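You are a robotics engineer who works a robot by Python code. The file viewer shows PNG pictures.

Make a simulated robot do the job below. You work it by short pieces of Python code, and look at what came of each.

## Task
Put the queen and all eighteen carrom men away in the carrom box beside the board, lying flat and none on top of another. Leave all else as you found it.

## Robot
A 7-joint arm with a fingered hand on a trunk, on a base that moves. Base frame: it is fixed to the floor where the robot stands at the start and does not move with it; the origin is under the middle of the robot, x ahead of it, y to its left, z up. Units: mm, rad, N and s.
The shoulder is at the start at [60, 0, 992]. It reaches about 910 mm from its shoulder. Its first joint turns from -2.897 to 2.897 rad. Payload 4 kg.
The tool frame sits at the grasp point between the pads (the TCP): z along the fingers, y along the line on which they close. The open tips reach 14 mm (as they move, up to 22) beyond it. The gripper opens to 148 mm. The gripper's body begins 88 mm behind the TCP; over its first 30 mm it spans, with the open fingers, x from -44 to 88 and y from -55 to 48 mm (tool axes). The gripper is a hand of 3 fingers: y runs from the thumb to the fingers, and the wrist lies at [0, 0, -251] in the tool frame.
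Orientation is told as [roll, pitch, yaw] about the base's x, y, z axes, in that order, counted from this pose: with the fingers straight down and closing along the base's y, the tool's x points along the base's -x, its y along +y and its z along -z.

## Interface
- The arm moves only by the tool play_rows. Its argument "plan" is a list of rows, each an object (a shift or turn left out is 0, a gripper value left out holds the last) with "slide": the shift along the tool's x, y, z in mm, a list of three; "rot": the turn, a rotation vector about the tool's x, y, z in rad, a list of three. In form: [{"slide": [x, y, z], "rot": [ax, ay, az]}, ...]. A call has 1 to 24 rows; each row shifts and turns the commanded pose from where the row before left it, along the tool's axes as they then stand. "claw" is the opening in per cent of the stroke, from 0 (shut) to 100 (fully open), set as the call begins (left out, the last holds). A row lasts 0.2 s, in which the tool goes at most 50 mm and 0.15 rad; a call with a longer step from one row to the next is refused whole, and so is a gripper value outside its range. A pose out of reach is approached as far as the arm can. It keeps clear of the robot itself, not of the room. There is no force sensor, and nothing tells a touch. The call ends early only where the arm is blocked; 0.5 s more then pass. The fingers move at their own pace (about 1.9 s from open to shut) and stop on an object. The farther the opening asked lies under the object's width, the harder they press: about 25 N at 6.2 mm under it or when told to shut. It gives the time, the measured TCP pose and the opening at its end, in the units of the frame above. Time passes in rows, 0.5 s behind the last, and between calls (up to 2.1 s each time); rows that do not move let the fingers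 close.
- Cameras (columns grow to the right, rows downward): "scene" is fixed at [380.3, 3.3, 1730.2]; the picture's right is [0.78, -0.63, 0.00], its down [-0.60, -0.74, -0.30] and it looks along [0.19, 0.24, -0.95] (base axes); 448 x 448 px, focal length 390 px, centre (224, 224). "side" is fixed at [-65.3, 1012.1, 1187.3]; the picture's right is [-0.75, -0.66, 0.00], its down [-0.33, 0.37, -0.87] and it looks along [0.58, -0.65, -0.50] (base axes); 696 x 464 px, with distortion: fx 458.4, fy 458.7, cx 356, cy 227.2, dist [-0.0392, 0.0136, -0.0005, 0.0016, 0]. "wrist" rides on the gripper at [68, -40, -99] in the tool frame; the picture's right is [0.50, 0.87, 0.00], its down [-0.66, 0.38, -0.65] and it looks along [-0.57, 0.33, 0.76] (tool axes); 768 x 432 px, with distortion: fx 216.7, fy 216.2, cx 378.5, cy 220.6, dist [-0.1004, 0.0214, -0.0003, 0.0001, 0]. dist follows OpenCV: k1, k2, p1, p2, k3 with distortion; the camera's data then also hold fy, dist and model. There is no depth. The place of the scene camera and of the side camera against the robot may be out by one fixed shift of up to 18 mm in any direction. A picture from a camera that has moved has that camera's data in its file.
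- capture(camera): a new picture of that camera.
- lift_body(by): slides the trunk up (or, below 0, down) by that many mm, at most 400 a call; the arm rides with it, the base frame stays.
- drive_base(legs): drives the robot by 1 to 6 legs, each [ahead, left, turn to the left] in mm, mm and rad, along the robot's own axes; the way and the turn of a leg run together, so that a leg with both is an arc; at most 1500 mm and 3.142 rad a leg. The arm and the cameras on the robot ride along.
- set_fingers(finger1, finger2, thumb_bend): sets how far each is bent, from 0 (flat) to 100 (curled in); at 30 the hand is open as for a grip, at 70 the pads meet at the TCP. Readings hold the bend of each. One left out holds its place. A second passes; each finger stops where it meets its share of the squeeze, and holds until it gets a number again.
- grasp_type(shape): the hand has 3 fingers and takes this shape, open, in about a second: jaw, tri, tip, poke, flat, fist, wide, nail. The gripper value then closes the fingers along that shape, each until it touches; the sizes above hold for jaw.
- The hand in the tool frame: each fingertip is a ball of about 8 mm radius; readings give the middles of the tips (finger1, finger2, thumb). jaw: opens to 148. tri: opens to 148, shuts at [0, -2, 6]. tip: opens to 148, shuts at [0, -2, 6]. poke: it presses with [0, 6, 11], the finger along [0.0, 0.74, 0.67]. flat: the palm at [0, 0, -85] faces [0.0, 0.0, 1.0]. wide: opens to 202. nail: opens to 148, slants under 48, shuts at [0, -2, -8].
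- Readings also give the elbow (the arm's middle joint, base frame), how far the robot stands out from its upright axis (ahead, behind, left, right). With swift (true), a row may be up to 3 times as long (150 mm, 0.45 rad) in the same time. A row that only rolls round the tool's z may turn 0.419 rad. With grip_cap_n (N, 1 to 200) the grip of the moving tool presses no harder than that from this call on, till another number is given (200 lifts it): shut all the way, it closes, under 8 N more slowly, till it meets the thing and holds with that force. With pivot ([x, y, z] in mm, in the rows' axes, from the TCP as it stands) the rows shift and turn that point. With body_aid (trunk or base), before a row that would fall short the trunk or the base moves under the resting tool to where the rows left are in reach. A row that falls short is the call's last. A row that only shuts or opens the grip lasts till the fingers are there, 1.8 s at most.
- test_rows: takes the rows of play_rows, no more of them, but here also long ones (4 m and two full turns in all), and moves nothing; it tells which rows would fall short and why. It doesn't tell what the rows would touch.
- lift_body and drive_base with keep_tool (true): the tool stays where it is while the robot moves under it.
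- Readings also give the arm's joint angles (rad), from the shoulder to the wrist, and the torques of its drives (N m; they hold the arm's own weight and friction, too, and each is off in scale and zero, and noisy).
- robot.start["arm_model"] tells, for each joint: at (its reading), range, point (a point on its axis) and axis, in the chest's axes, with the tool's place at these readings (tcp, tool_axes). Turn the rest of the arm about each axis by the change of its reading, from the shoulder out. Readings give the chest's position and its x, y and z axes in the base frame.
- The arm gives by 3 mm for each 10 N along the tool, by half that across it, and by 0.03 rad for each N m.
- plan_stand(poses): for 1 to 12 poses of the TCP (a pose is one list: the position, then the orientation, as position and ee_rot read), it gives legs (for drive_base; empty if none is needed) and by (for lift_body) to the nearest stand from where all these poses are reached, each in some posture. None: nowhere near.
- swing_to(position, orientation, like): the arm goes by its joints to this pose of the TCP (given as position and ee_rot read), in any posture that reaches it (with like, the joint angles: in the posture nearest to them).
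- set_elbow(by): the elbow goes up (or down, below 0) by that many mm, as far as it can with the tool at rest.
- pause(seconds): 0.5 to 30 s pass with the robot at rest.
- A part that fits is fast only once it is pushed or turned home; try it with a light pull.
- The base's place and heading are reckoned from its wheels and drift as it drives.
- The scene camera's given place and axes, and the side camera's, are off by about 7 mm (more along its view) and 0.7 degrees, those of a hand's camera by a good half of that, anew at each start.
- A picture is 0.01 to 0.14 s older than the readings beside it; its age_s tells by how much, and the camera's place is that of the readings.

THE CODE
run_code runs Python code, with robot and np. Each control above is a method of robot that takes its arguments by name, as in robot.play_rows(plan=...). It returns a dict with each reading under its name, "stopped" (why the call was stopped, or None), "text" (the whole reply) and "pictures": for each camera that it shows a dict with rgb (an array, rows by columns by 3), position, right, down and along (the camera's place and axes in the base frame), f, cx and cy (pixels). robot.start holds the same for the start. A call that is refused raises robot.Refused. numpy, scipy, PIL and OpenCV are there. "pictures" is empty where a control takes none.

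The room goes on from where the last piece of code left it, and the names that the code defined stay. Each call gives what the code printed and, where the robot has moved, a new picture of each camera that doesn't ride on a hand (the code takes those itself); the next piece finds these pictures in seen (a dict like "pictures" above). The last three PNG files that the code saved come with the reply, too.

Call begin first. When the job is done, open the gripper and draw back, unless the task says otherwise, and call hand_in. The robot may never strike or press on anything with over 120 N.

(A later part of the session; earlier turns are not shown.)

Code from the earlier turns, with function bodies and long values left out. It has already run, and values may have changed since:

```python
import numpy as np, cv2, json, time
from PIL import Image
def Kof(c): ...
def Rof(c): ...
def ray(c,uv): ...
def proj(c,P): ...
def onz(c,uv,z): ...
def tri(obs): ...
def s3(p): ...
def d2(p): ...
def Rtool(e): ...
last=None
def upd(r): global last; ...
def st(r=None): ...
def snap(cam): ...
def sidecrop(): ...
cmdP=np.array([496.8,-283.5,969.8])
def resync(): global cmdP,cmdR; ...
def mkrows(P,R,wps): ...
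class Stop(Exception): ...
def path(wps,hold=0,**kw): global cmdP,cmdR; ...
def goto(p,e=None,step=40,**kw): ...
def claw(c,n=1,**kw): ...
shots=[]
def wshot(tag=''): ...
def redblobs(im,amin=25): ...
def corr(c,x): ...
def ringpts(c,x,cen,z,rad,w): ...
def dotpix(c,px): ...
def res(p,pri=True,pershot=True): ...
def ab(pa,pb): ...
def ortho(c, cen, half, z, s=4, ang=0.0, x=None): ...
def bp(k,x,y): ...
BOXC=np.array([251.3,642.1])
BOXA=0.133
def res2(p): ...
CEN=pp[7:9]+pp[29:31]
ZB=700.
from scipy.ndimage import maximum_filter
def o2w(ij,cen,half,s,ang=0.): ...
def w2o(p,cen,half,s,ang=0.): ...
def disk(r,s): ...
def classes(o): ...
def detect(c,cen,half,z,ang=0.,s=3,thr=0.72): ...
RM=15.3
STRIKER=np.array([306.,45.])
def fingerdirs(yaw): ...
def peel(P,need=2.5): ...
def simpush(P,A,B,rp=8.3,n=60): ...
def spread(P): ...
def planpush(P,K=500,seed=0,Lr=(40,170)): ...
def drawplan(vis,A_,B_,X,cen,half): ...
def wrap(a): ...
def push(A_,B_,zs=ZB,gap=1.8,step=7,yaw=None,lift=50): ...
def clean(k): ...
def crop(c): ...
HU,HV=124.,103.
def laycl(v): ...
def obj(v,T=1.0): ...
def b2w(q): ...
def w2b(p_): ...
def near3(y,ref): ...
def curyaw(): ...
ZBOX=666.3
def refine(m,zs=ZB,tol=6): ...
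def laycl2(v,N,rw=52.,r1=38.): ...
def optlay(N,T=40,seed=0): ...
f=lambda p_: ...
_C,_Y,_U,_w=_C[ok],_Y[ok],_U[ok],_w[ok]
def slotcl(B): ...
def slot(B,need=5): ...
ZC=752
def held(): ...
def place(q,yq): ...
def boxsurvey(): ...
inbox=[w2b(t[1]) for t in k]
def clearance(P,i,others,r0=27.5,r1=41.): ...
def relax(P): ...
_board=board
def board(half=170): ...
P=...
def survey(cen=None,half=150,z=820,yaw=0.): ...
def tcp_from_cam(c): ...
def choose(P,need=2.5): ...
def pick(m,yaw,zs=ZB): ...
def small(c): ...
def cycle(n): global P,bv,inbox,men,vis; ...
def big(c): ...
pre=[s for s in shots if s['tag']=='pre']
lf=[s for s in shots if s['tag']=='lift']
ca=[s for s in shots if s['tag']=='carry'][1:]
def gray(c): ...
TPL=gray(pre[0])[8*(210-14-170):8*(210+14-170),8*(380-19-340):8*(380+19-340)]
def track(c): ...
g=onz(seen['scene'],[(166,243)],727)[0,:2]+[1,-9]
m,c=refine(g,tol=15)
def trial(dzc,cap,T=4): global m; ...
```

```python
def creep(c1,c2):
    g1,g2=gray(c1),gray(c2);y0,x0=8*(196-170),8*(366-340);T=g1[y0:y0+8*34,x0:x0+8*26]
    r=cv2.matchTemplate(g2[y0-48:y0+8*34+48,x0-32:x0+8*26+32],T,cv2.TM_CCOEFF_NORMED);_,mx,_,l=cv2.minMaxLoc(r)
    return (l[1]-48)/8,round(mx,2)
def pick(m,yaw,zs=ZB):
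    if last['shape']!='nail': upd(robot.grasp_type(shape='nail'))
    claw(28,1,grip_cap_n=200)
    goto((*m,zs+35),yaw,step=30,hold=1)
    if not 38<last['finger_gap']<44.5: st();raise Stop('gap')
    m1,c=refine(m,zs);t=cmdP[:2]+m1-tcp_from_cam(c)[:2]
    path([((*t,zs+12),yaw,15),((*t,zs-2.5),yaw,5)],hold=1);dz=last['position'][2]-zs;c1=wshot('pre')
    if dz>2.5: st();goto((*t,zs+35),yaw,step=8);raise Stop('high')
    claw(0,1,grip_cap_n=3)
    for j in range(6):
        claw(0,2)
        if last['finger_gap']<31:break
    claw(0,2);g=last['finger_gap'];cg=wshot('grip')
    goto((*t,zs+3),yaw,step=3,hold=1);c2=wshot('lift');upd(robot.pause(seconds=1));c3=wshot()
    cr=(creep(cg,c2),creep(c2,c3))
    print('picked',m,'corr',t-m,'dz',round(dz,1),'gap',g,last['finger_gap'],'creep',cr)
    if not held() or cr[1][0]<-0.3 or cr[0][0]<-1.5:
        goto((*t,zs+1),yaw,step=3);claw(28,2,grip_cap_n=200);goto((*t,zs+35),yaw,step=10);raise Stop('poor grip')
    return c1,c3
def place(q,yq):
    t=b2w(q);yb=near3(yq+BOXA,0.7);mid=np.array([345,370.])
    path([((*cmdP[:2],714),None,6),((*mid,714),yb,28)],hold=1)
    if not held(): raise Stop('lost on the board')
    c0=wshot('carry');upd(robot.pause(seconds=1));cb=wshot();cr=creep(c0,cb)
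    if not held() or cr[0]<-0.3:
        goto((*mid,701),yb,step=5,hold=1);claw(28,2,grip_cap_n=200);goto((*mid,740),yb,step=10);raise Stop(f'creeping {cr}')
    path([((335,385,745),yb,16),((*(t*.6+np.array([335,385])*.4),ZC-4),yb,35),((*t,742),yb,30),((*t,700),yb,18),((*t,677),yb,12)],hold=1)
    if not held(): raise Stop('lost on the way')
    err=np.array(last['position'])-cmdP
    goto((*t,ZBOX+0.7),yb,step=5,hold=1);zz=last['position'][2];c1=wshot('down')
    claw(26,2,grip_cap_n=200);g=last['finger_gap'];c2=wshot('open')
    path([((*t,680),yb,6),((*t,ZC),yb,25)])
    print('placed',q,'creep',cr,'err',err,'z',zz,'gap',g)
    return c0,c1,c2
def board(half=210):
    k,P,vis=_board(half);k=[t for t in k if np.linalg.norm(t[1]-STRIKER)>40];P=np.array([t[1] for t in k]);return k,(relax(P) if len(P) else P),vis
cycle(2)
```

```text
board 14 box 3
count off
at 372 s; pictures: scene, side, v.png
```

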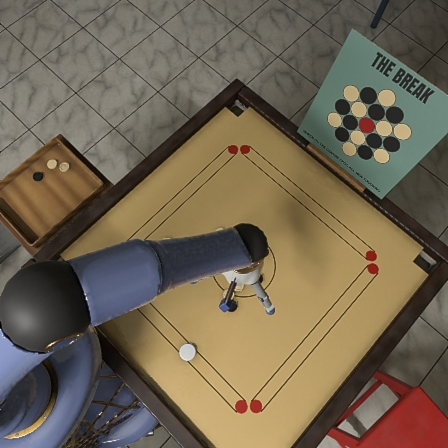

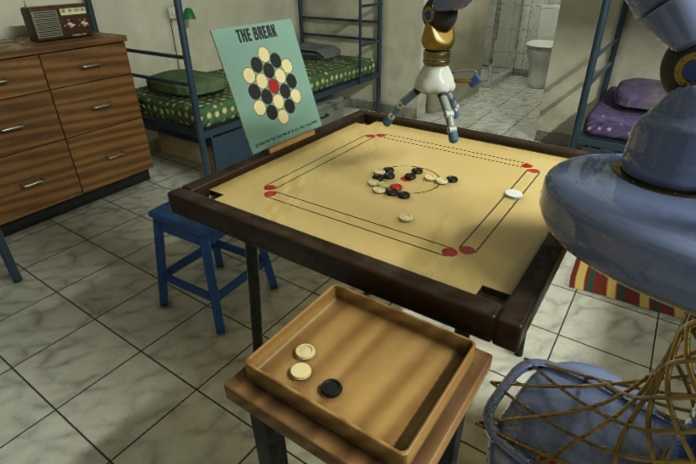

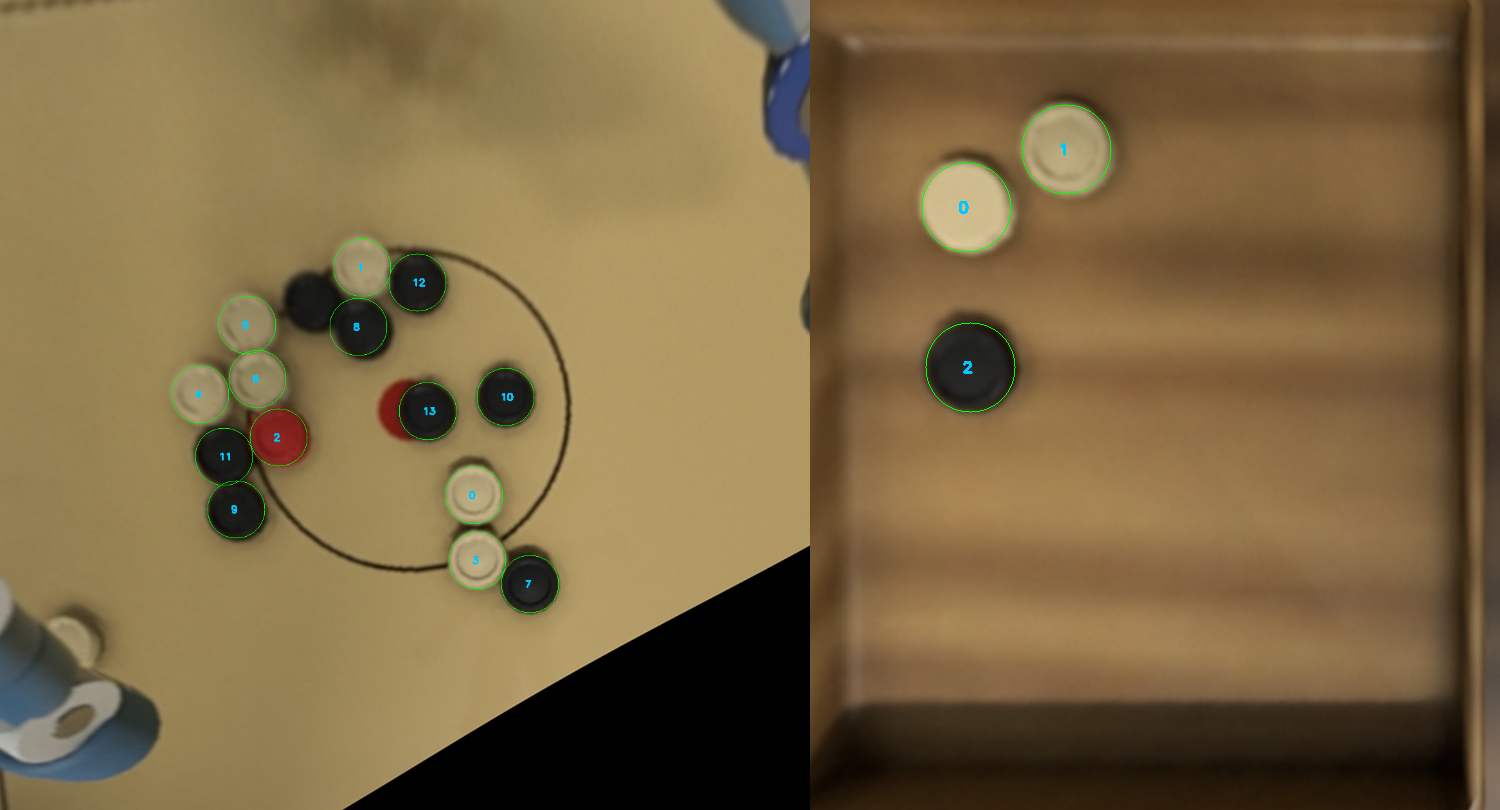

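```python
def detect(c,cen,half,z,ang=0.,s=3,thr=0.6):
    o=ortho(c,cen,half,z+4,s=s,ang=ang);out=[]
    d=disk(14.0,s);R2=disk(19,s);n=(R2.shape[0]-disk(15.5,s).shape[0])//2;ring=R2-np.pad(disk(15.5,s),n)
    for k,m in classes(o).items():
        m=m.astype(np.float32)
        a=cv2.filter2D(m,-1,d/d.sum(),borderType=cv2.BORDER_CONSTANT);b=cv2.filter2D(m,-1,ring/ring.sum(),borderType=cv2.BORDER_CONSTANT)
        sc=cv2.GaussianBlur(a-0.7*b,(0,0),0.8*s)
        mx=(sc==maximum_filter(sc,size=int(12*s)))&(a>thr)&(sc>0.45)
        for i,j in zip(*np.nonzero(mx)): out.append((k,o2w((i,j),cen,half,s,ang),float(a[i,j])))
    out.sort(key=lambda t:-t[2]);keep=[]
    for t in out:
        if all(np.linalg.norm(t[1]-u[1])>23 for u in keep):keep.append(t)
    v=o.copy()
    for n,(k,p_,sc) in enumerate(keep):
        xy=w2o(p_,cen,half,s,ang);cv2.circle(v,xy,int(15*s),(0,255,0),1);cv2.putText(v,f'{n}',(xy[0]-8,xy[1]+5),0,0.5,(0,200,255),2)
    return keep,v
k,vis=detect(shots[-1],CEN,150,ZB);print(len(k),[(a,round(s,2)) for a,b,s in k])
s=slot(inbox)
cs=pick(m,0.);cs+=place(s[0],s[1])
k,bv,c=boxsurvey();inbox=[w2b(t[1]) for t in k];print(inbox)
Image.fromarray(np.hstack([small(c) for c in cs])).save('w.png');Image.fromarray(np.hstack([cv2.resize(vis,(810,810)),bv])).save('v.png')
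```

```text
15 [('Q', 0.99), ('W', 0.98), ('W', 0.98), ('W', 0.97), ('W', 0.95), ('W', 0.93), ('W', 0.92), ('B', 0.9), ('B', 0.85), ('B', 0.84), ('B', 0.83), ('B', 0.82), ('B', 0.82), ('B', 0.81), ('B', 0.81)]
picked [430.99 297.76] corr [-4.67  1.56] dz -1.0 gap 28.2 28.4 creep ((0.0, 0.99), (0.0, 1.0))
placed [ 82. -30.] creep (0.0, 1.0) err [ 1.45 -1.94  1.1 ] z 669.6 gap 36.6
[array([64.5, 62.5]), array([83.5 , 29.17]), array([ 84.17, -32.83]), array([11.17, 61.17])]
at 396 s; pictures: scene, side, w.png, v.png
```

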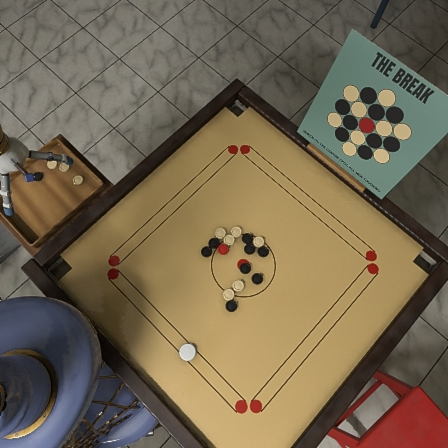

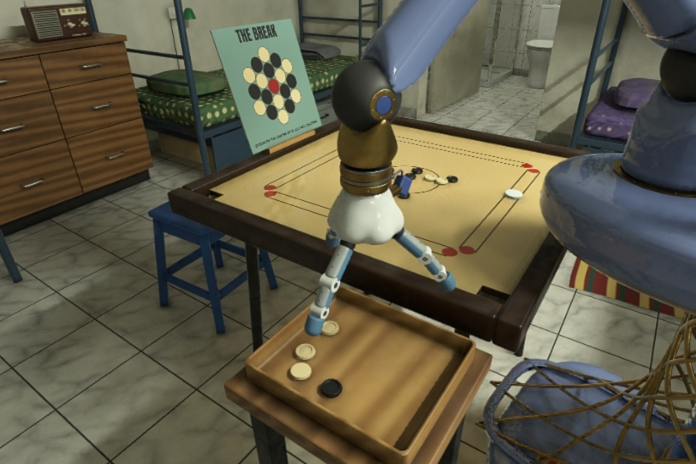

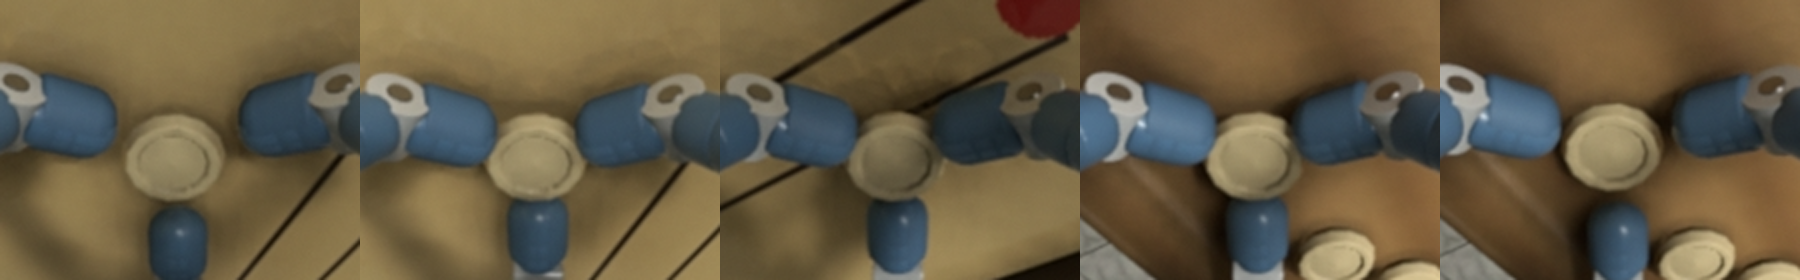

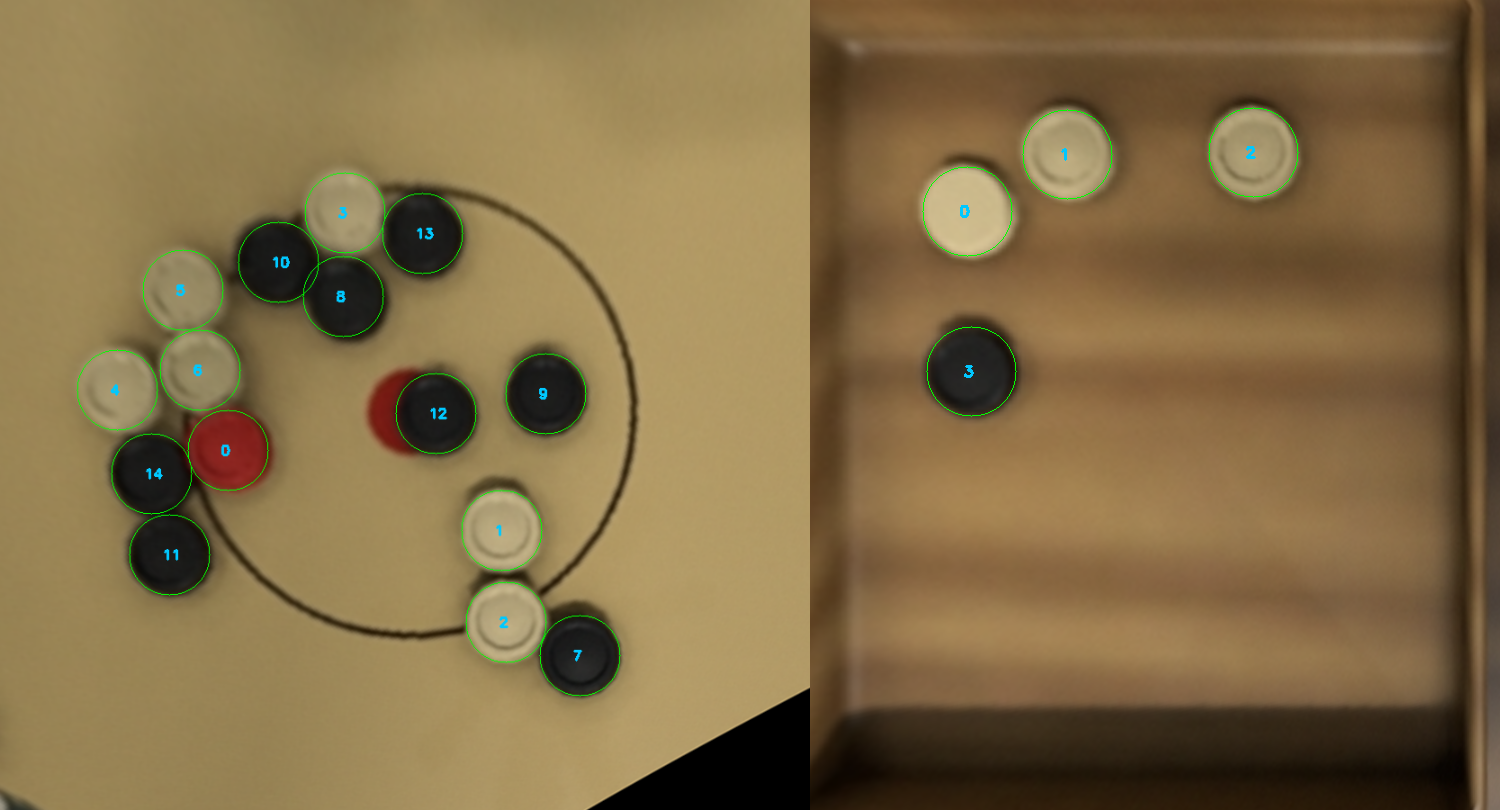

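```python
def place(q,yq):
    t=b2w(q);yb=near3(yq+BOXA,0.7);mid=np.array([345,370.])
    path([((*cmdP[:2],714),None,6),((*mid,714),yb,28)],hold=1)
    if not held(): raise Stop('lost on the board')
    c0=wshot('carry');upd(robot.pause(seconds=1));cb=wshot();cr=creep(c0,cb)
    if not held() or cr[0]<-0.3:
        goto((*mid,701),yb,step=5,hold=1);claw(28,2,grip_cap_n=200);goto((*mid,740),yb,step=10);raise Stop(f'creeping {cr}')
    path([((335,385,745),yb,16),((*(t*.6+np.array([335,385])*.4),ZC-4),yb,35),((*t,742),yb,30),((*t,700),yb,18),((*t,682),yb,12)],hold=1)
    if not held(): raise Stop('lost on the way')
    c=wshot();err=(np.array(last['position'])+tcp_from_cam(c))/2-cmdP;t=t-np.clip(err[:2],-3,3)*0.8
    path([((*t,677),yb,5),((*t,ZBOX+0.5),yb,5)],hold=1);zz=last['position'][2]
    if zz>668.2: goto((*t,cmdP[2]-min(zz-667,2.5)),yb,hold=1)
    z2=last['position'][2];c1=wshot('down')
    claw(26,2,grip_cap_n=200);g=last['finger_gap'];c2=wshot('open')
    path([((*t,680),yb,6),((*t,ZC),yb,25)])
    print('placed',q,'creep',cr,'err',err,'z',zz,z2,'gap',g)
    return c0,c1,c2
def board(half=160):
    k,P,vis=_board(half);return k,(relax(P) if len(P) else P),vis
cycle(3)
```

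```text
board 15 box 4
W clear 5.2
picked [472.87  89.17] corr [-2.77  0.33] dz 0.2 gap 27.3 27.3 creep ((-0.125, 1.0), (0.25, 0.99))
placed [ 54. -62.] creep (0.0, 1.0) err [ 1.84 -0.48  1.75] z 668.1 668.1 gap 37.4
dev [1.3, 1.7, 1.3, 1.4, 1.6]
board 14 box 5
B clear 10.1
picked [462.16  59.41] corr [-3.7   0.77] dz 1.0 gap 27.5 27.1 creep ((0.0, 0.98), (0.0, 0.99))
placed [-42.  62.] creep (0.0, 0.97) err [ 1.62 -0.2   0.45] z 668.2 668.2 gap 36.6
dev [1.2, 1.2, 1.2, 1.1, 1.5, 1.2]
board 13 box 6
W clear 6.2
picked [506.82  89.07] corr [-3.58  0.7 ] dz -0.5 gap 28.8 29.2 creep ((-0.125, 1.0), (0.0, 0.99))
placed [  0. -62.] creep (0.0, 1.0) err [ 2.01 -1.77  1.2 ] z 668.4 667.2 gap 37.3
dev [1.4, 1.4, 1.2, 1.1, 1.9, 1.9, 2.2]
at 485 s; pictures: scene, side, w.png, v.png
```

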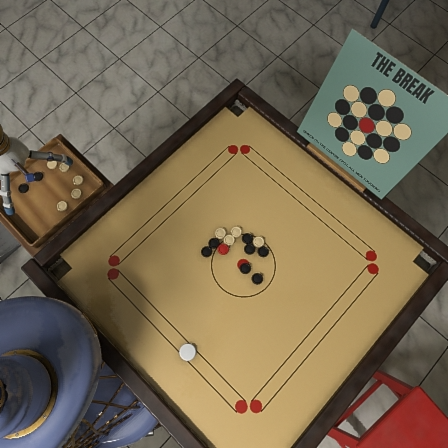

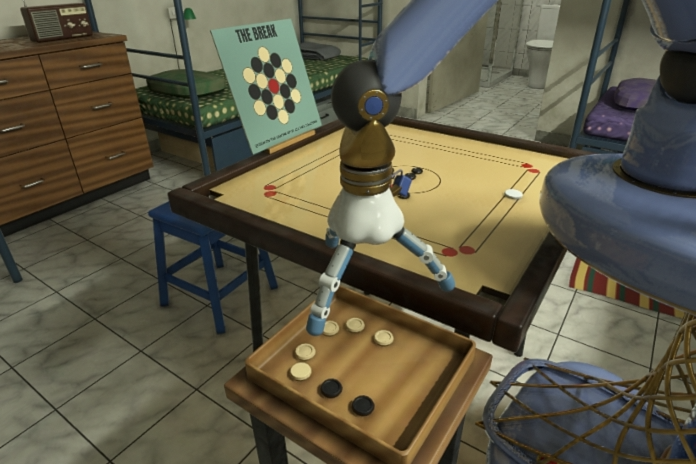

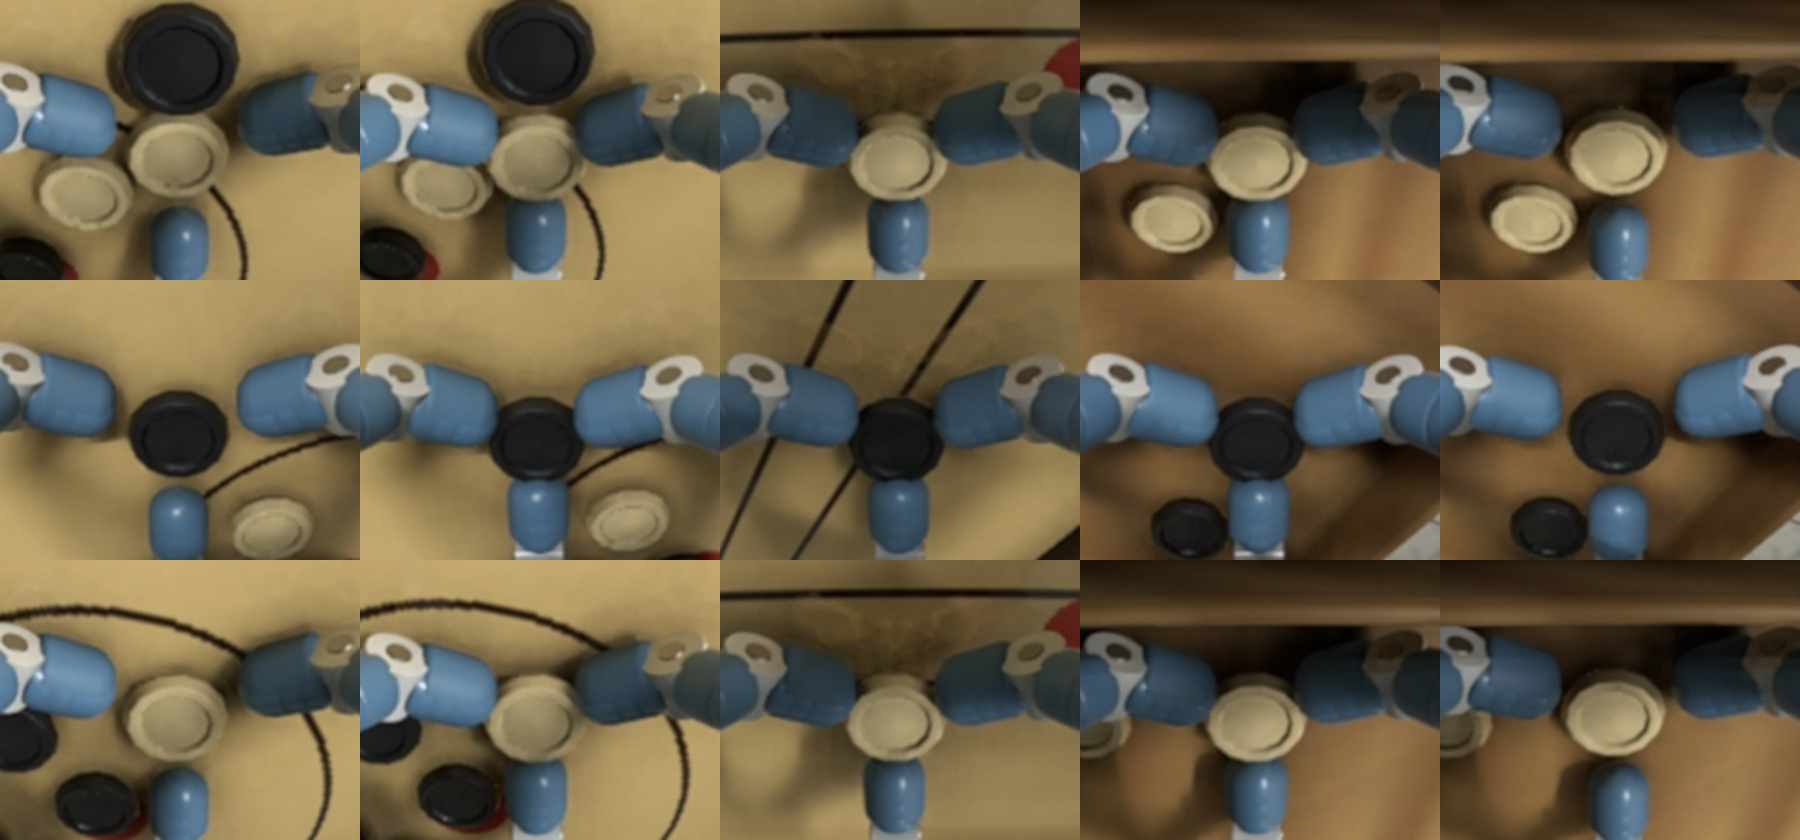

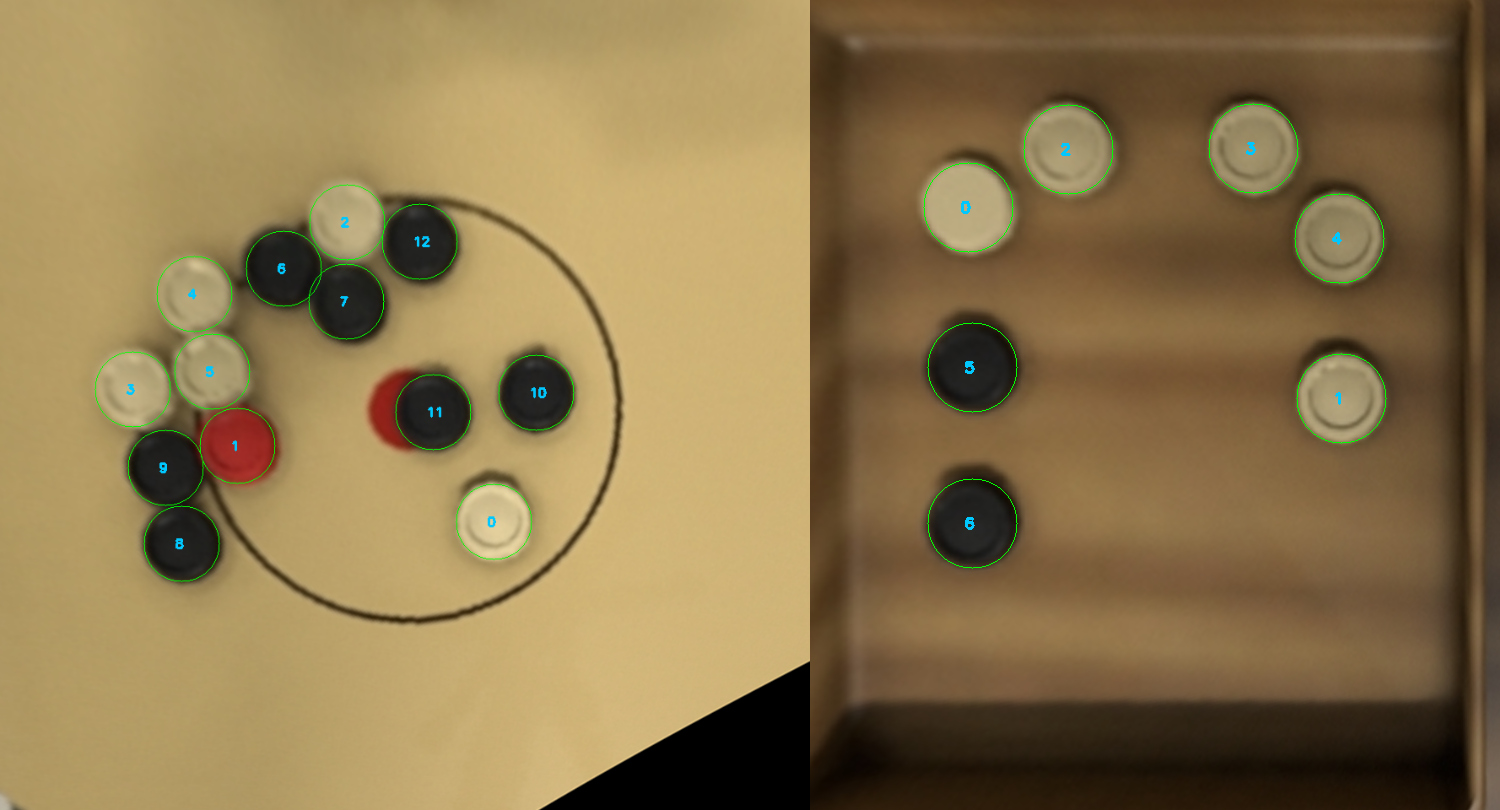

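```python
print(last['elbow'],last['joint angles']);cycle(3);print(last['elbow'],last['joint angles'])
```

```text
[111.7, 426.6, 1261.0] [-1.218, 0.803, -0.202, 1.592, 0.216, 0.77, -1.836]
board 12 box 7
B clear 11.5
picked [550.82 112.74] corr [-1.95  0.78] dz -0.7 gap 27.8 26.9 creep ((-0.125, 0.98), (-0.75, 0.97))
Traceback (most recent call last):
  File "code42", line 1, in <module>
    print(last['elbow'],last['joint angles']);cycle(3);print(last['elbow'],last['joint angles'])
                                              ~~~~~^^^
  File "code35", line 42, in cycle
    cs=pick(P[ch[2]],ch[1]);cs+=place(s[0],s[1]);rows.append(np.hstack([small(c) for c in cs]))
  File "code39", line 23, in pick
    goto((*t,zs+1),yaw,step=3);claw(28,2,grip_cap_n=200);goto((*t,zs+35),yaw,step=10);raise Stop('poor grip')
                                                                                      ^^^^^^^^^^^^^^^^^^^^^^^
Stop: poor grip
at 503 s; pictures: scene, side, v.png
```

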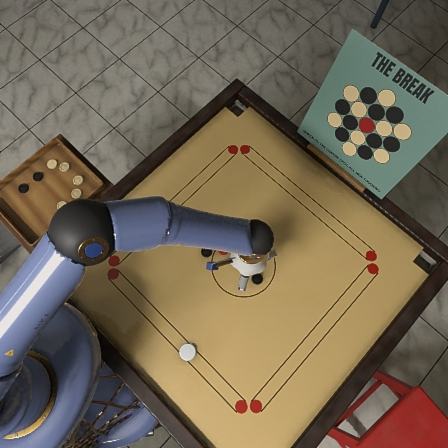

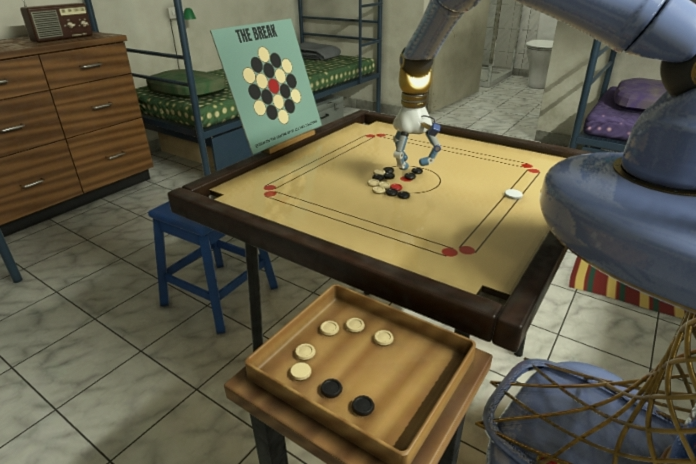

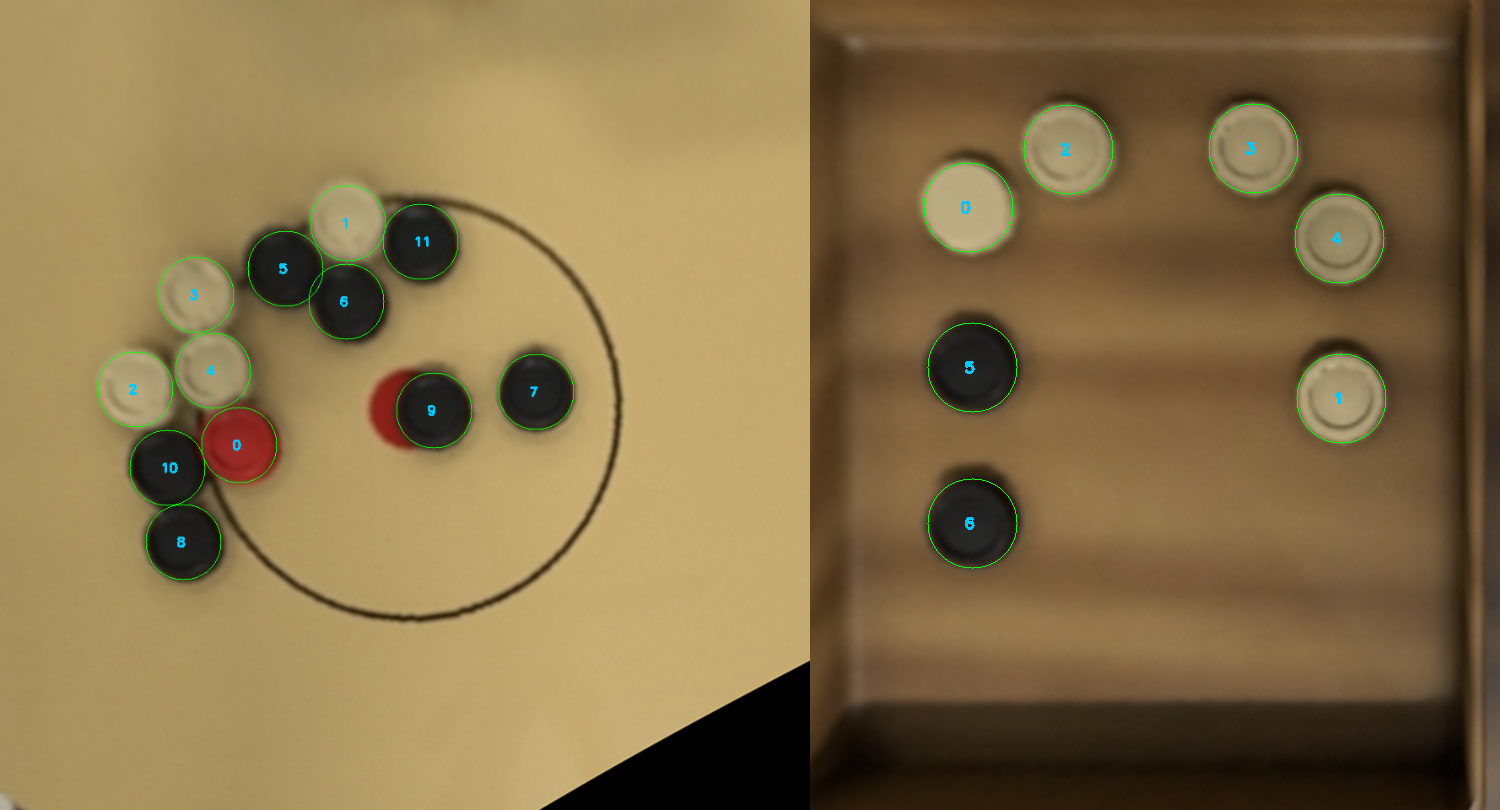

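```python
_pick=pick
def pick(m,yaw,zs=ZB):
    for a in range(3):
        try: return _pick(m,yaw,zs)
        except Stop as e:
            if str(e)!='poor grip' or a==2: raise
            print('regrip');m,c=refine(m,zs,tol=10)
cycle(3);print(last['elbow'],last['joint angles'])
```

```text
board 12 box 7
B clear 10.9
picked [552.82 111.74] corr [-4.68  1.01] dz -0.8 gap 29.1 28.5 creep ((-0.5, 0.97), (0.25, 0.99))
placed [-82.  30.] creep (0.0, 0.99) err [ 1.52 -1.99  1.4 ] z 667.1 667.1 gap 37.5
dev [1.4, 1.5, 1.4, 1.4, 1.2, 1.4, 1.4, 2.8]
board 11 box 8
B clear 11.2
picked [558.16  71.41] corr [-2.41  2.04] dz 1.0 gap 29.6 28.9 creep ((0.0, 0.98), (-0.125, 0.99))
placed [-56. -62.] creep (0.25, 0.98) err [ 2.27 -2.04  0.25] z 666.6 666.6 gap 38.3
dev [0.5, 0.0, 0.3, 0.7, 0.3, 0.5, 0.3, 49.3, 56.8]
box differs
[108.1, 429.6, 1256.7] [-1.23, 0.81, -0.225, 1.588, 0.236, 0.773, -1.847]
at 563 s; pictures: scene, side, w.png, v.png
```

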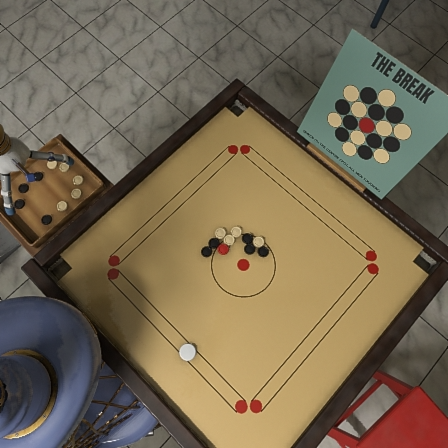

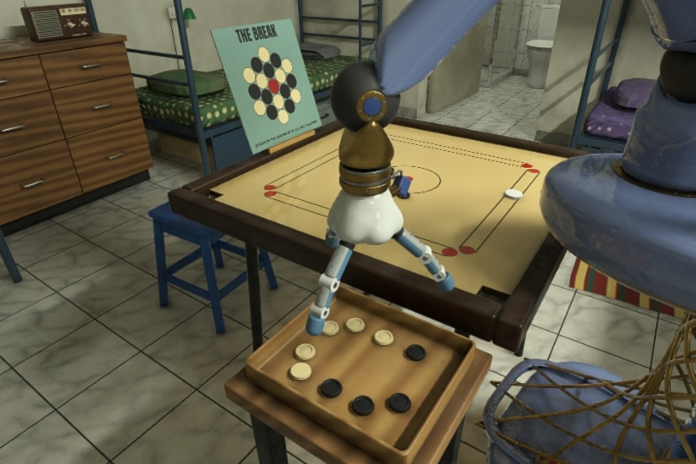

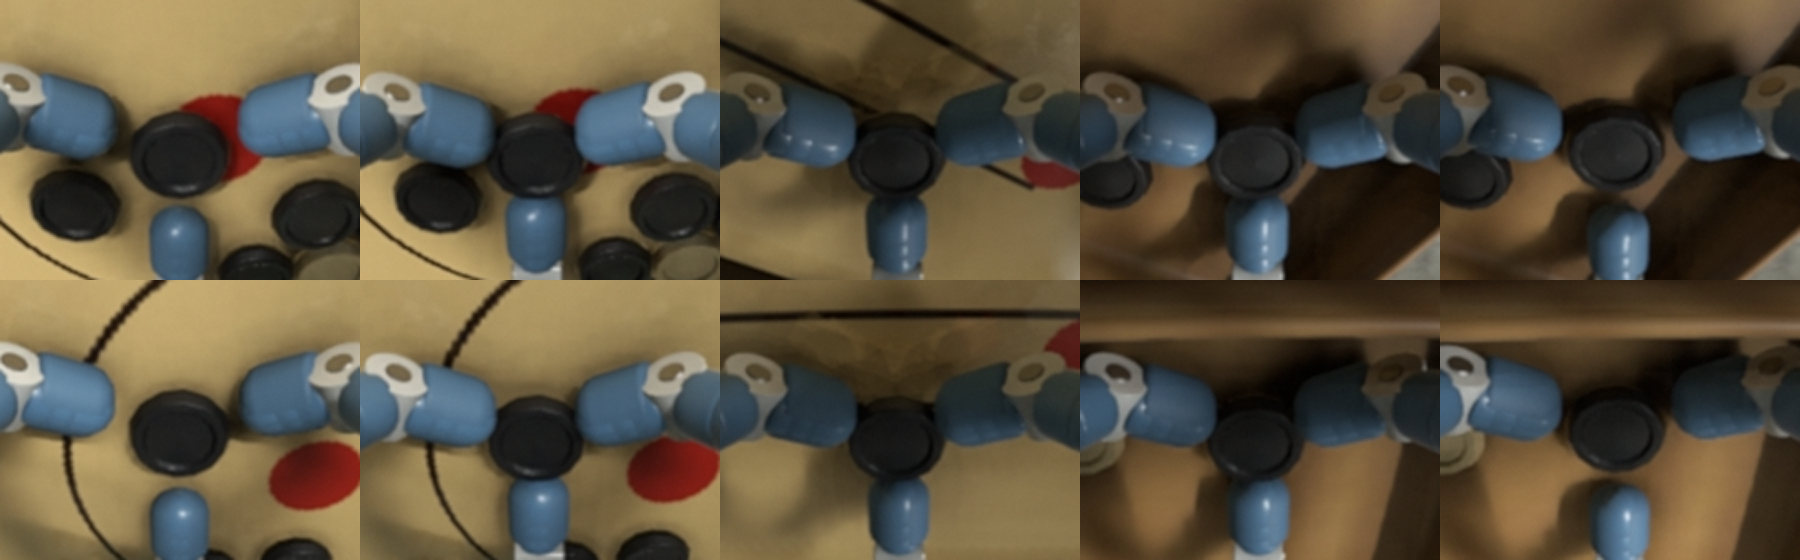

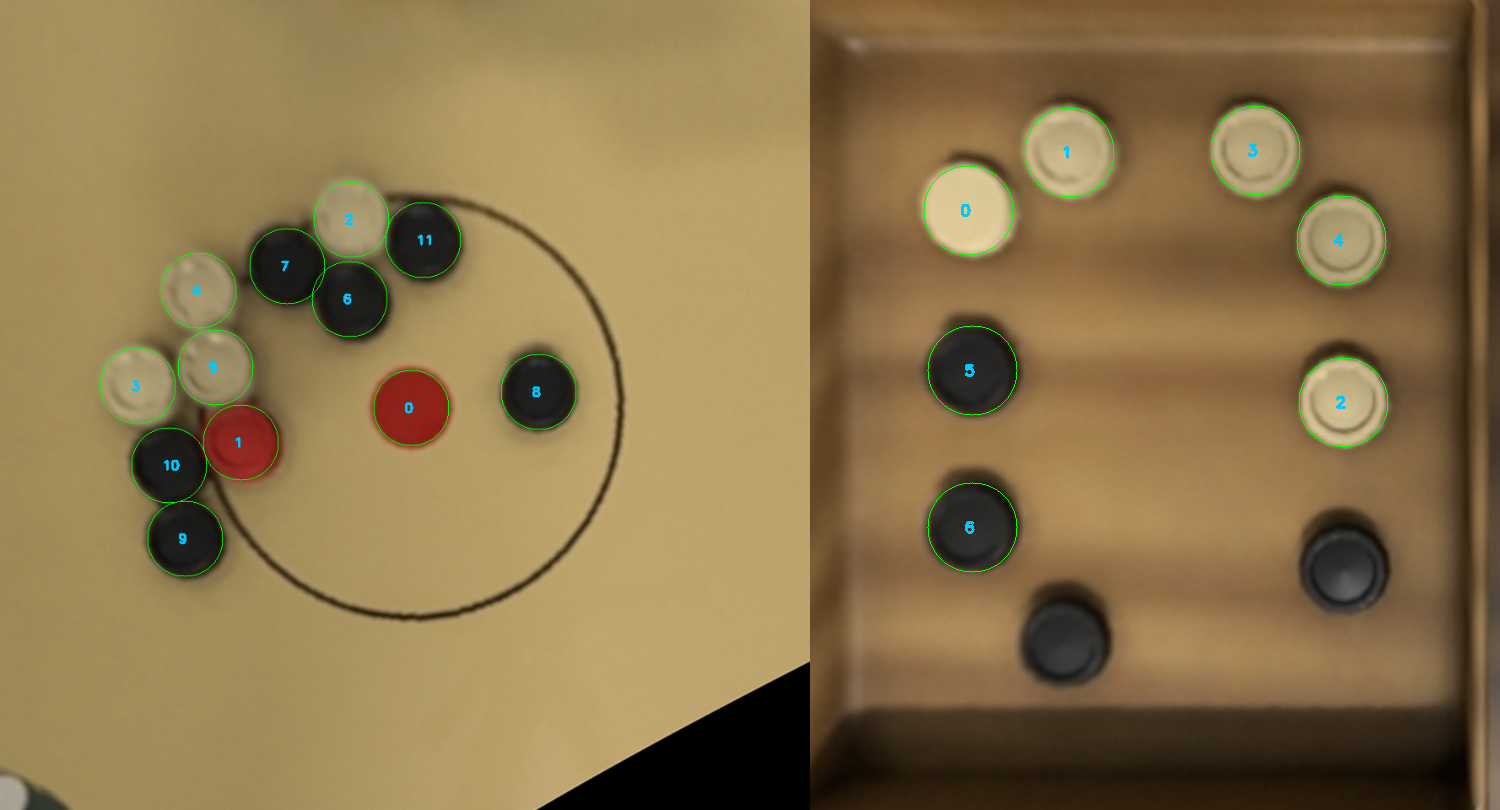

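```python
def classes(o):
    f=o.astype(np.float32)+1;R,G,B=f[...,0],f[...,1],f[...,2]
    sg=lambda x:1/(1+np.exp(-np.clip(x,-30,30)))
    valid=(o.sum(-1)>0)
    blk=np.maximum(sg((52-R)/5)*sg((B/R-0.72)/0.05),sg((125-R)/8)*sg((B/R-0.88)/0.025))*sg((1.35-B/R)/0.05)*valid
    red=sg((0.42-G/R)/0.03)*sg((R-60)/8)
    wht=sg((B/R-0.615)/0.015)*sg((R-100)/8)*sg((0.86-B/R)/0.02)
    return {'B':blk,'W':wht,'Q':red}
k,bv=detect(shots[-1],BOXC,(135,115),ZBOX,ang=BOXA);inbox=[w2b(t[1]) for t in k];print(len(k),[(a,round(s,2)) for a,b,s in k])
if len(k)==9: cycle(2)
```

```text
9 [('W', 0.99), ('W', 0.97), ('W', 0.97), ('W', 0.94), ('W', 0.94), ('B', 0.89), ('B', 0.83), ('B', 0.78), ('B', 0.78)]
board 10 box 9
none free
at 567 s; pictures: scene, side, v.png
```

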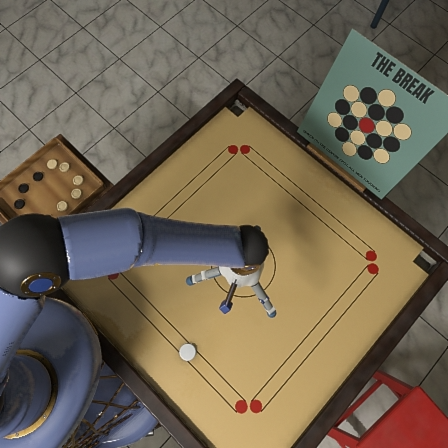

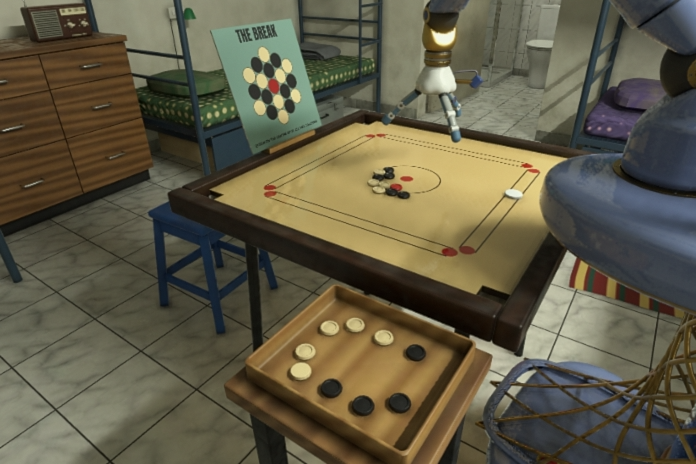

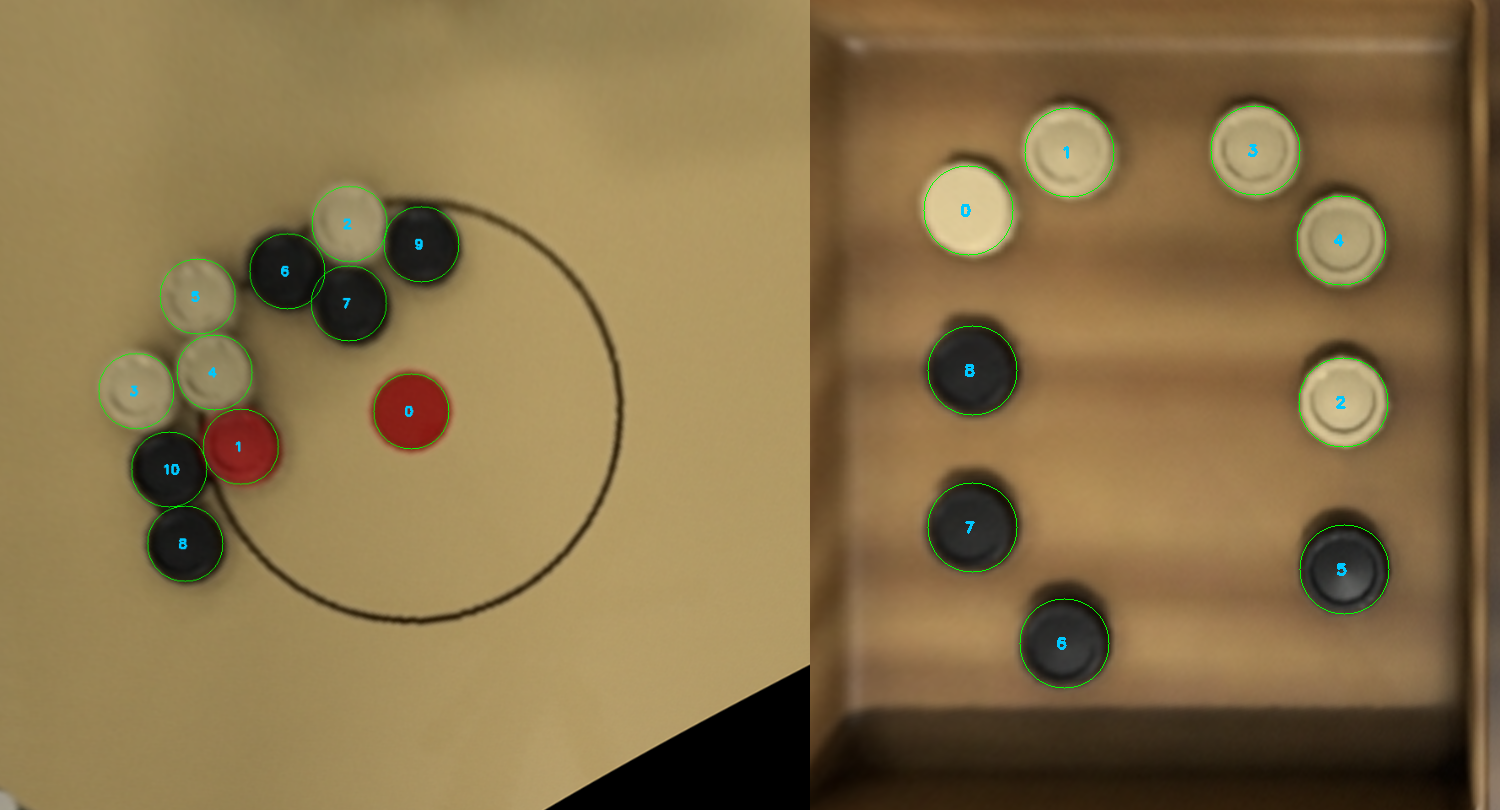

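```python
vs=[]
for it in range(2):
    A_,B_,X=planpush(P,K=2000,Lr=(30,170),seed=it);print(A_,B_,spread(P),spread(X),peel(X));vs.append(drawplan(vis,A_,B_,X,CEN,160))
    push(A_,B_)
    men,P,vis=board();print(len(P),peel(P),spread(P))
    if len(P)!=10 or len(peel(P))>=8:break
Image.fromarray(np.hstack([cv2.resize(v,(640,640)) for v in vs+[vis]])).save('v.png')
```

```text
[644.52 102.06] [522.23 216.6 ] 13.128274022577562 6.991644614543727 [1, 4, 7, 8, 9, 3, 5, 6, 0, 2]
tip [-0.1  0.5  6.7] z 716.5 yaw 0.8180970665159375
[ 1.09 -2.24  0.1 ]
[ 0.37 -0.18  0.4 ] [-0.1, 0.5, 6.7]
10 [2, 7, 8] 7.629401788105552
[508.97 160.8 ] [563.9  256.28] 7.629401788105552 5.089339767562089 [2, 5, 6, 7, 8, 9, 0, 1, 3, 4]
tip [0.2 0.1 6.3] z 716.0999999999999 yaw -0.522099225375241
[ 1.91 -1.81  0.6 ]
[1.87 0.3  0.1 ] [0.2, 0.1, 6.3]
10 [1, 2, 3, 5, 6, 7, 8, 9, 0, 4] 5.240260512259081
at 595 s; pictures: scene, side, v.png
```

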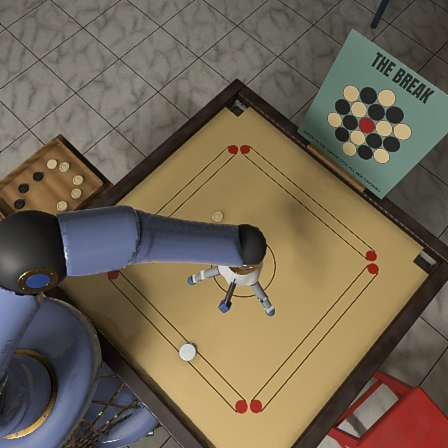

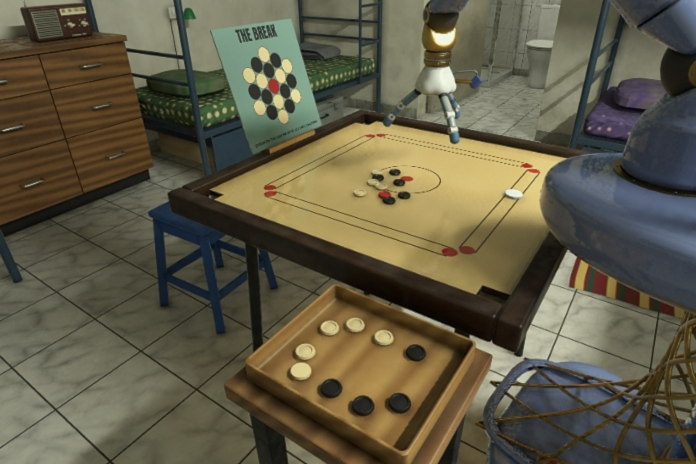

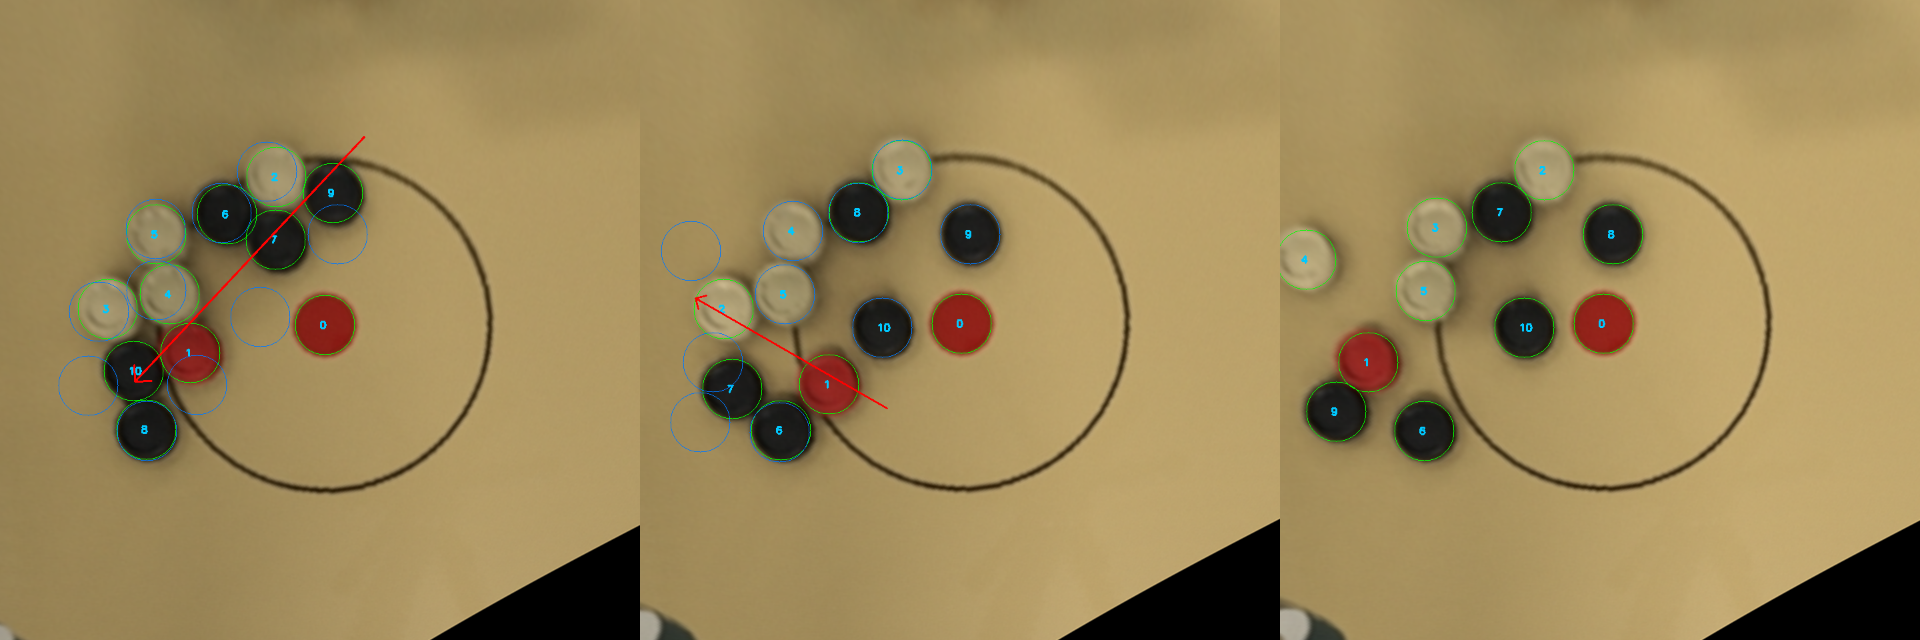

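```python
def addcl(cl,b_):
    D=b_-_C;t=np.clip((_U*D[:,None]).sum(-1),21,39)
    return np.minimum(cl,np.minimum(np.linalg.norm(_U*t[...,None]-D[:,None],axis=-1).min(1)-23.6,np.linalg.norm(D,axis=1)-30.6))
def fill(B,n,need=4.5,T=10,seed=0):
    rg=np.random.default_rng(seed);c0=slotcl(B);idx=np.nonzero(c0>=need)[0];best=[];t0=time.time()
    while time.time()-t0<T:
        I=idx.copy();L=[];th=rg.uniform(0,6.28);a,b=rg.uniform(0,1,2)
        pref=a*(_C@[np.cos(th),np.sin(th)])+b*np.maximum(np.abs(_C[:,0])-21,np.abs(_C[:,1]))*2+rg.normal(0,3,len(_C))
        while len(I) and len(L)<n+2:
            k=I[np.argmax(pref[I])];L.append((_C[k],_Y[k]));D=_C[k]-_C[I];U=_U[I];t=np.clip((U*D[:,None]).sum(-1),21,39)
            I=I[np.minimum(np.linalg.norm(U*t[...,None]-D[:,None],axis=-1).min(1)-23.6,np.linalg.norm(D,axis=1)-30.6)>=need]
        if len(L)>len(best):best=L
        if len(best)>=n+2:break
    return best
print(np.array(inbox));print(len(fill(inbox,10)))
def outward(q):
    q=np.array(q);n=np.array([np.sign(q[0]),0.]) if HU-abs(q[0])<HV-abs(q[1]) else np.array([0.,np.sign(q[1])])
    d=(HU-abs(q[0]) if n[0] else HV-abs(q[1]))-RM-6
    return n,d
moved=[q+outward(q)[0]*outward(q)[1] for q in inbox];print(np.array(moved));print(len(fill(moved,10)))
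```

```text
[[ 64.83  62.17]
 [ 84.17  28.5 ]
 [  0.83 -62.83]
 [ 84.83 -33.5 ]
 [ 54.83 -62.17]
 [-54.83 -63.17]
 [-79.5   30.17]
 [-40.83  60.83]
 [ 11.5   60.83]]
5
[[  64.83   81.7 ]
 [ 102.7    28.5 ]
 [   0.83  -81.7 ]
 [ 102.7   -33.5 ]
 [  54.83  -81.7 ]
 [ -54.83  -81.7 ]
 [-102.7    30.17]
 [ -40.83   81.7 ]
 [  11.5    81.7 ]]
10
at 595 s; pictures: none, as the robot has not moved
```

```python
def board(half=185):
    k,P,vis=_board(half);return k,(relax(P) if len(P) else P),vis
print(slot(inbox));cycle(1)
```

```text
(array([-82., -24.]), np.float64(-0.5235987755982988), np.float64(6.3970072972042225))
board 10 box 9
W clear 8.9
picked [583.49 272.41] corr [-3.52 -1.48] dz -1.0 gap 29.5 28.9 creep ((-0.375, 0.99), (0.0, 1.0))
placed [-82. -24.] creep (0.0, 1.0) err [ 3.31 -1.81  0.6 ] z 668.0 668.0 gap 38.0
dev [0.7, 1.2, 0.9, 1.1, 0.7, 0.9, 0.7, 0.7, 0.7, 1.6]
at 621 s; pictures: scene, side, w.png, v.png
```

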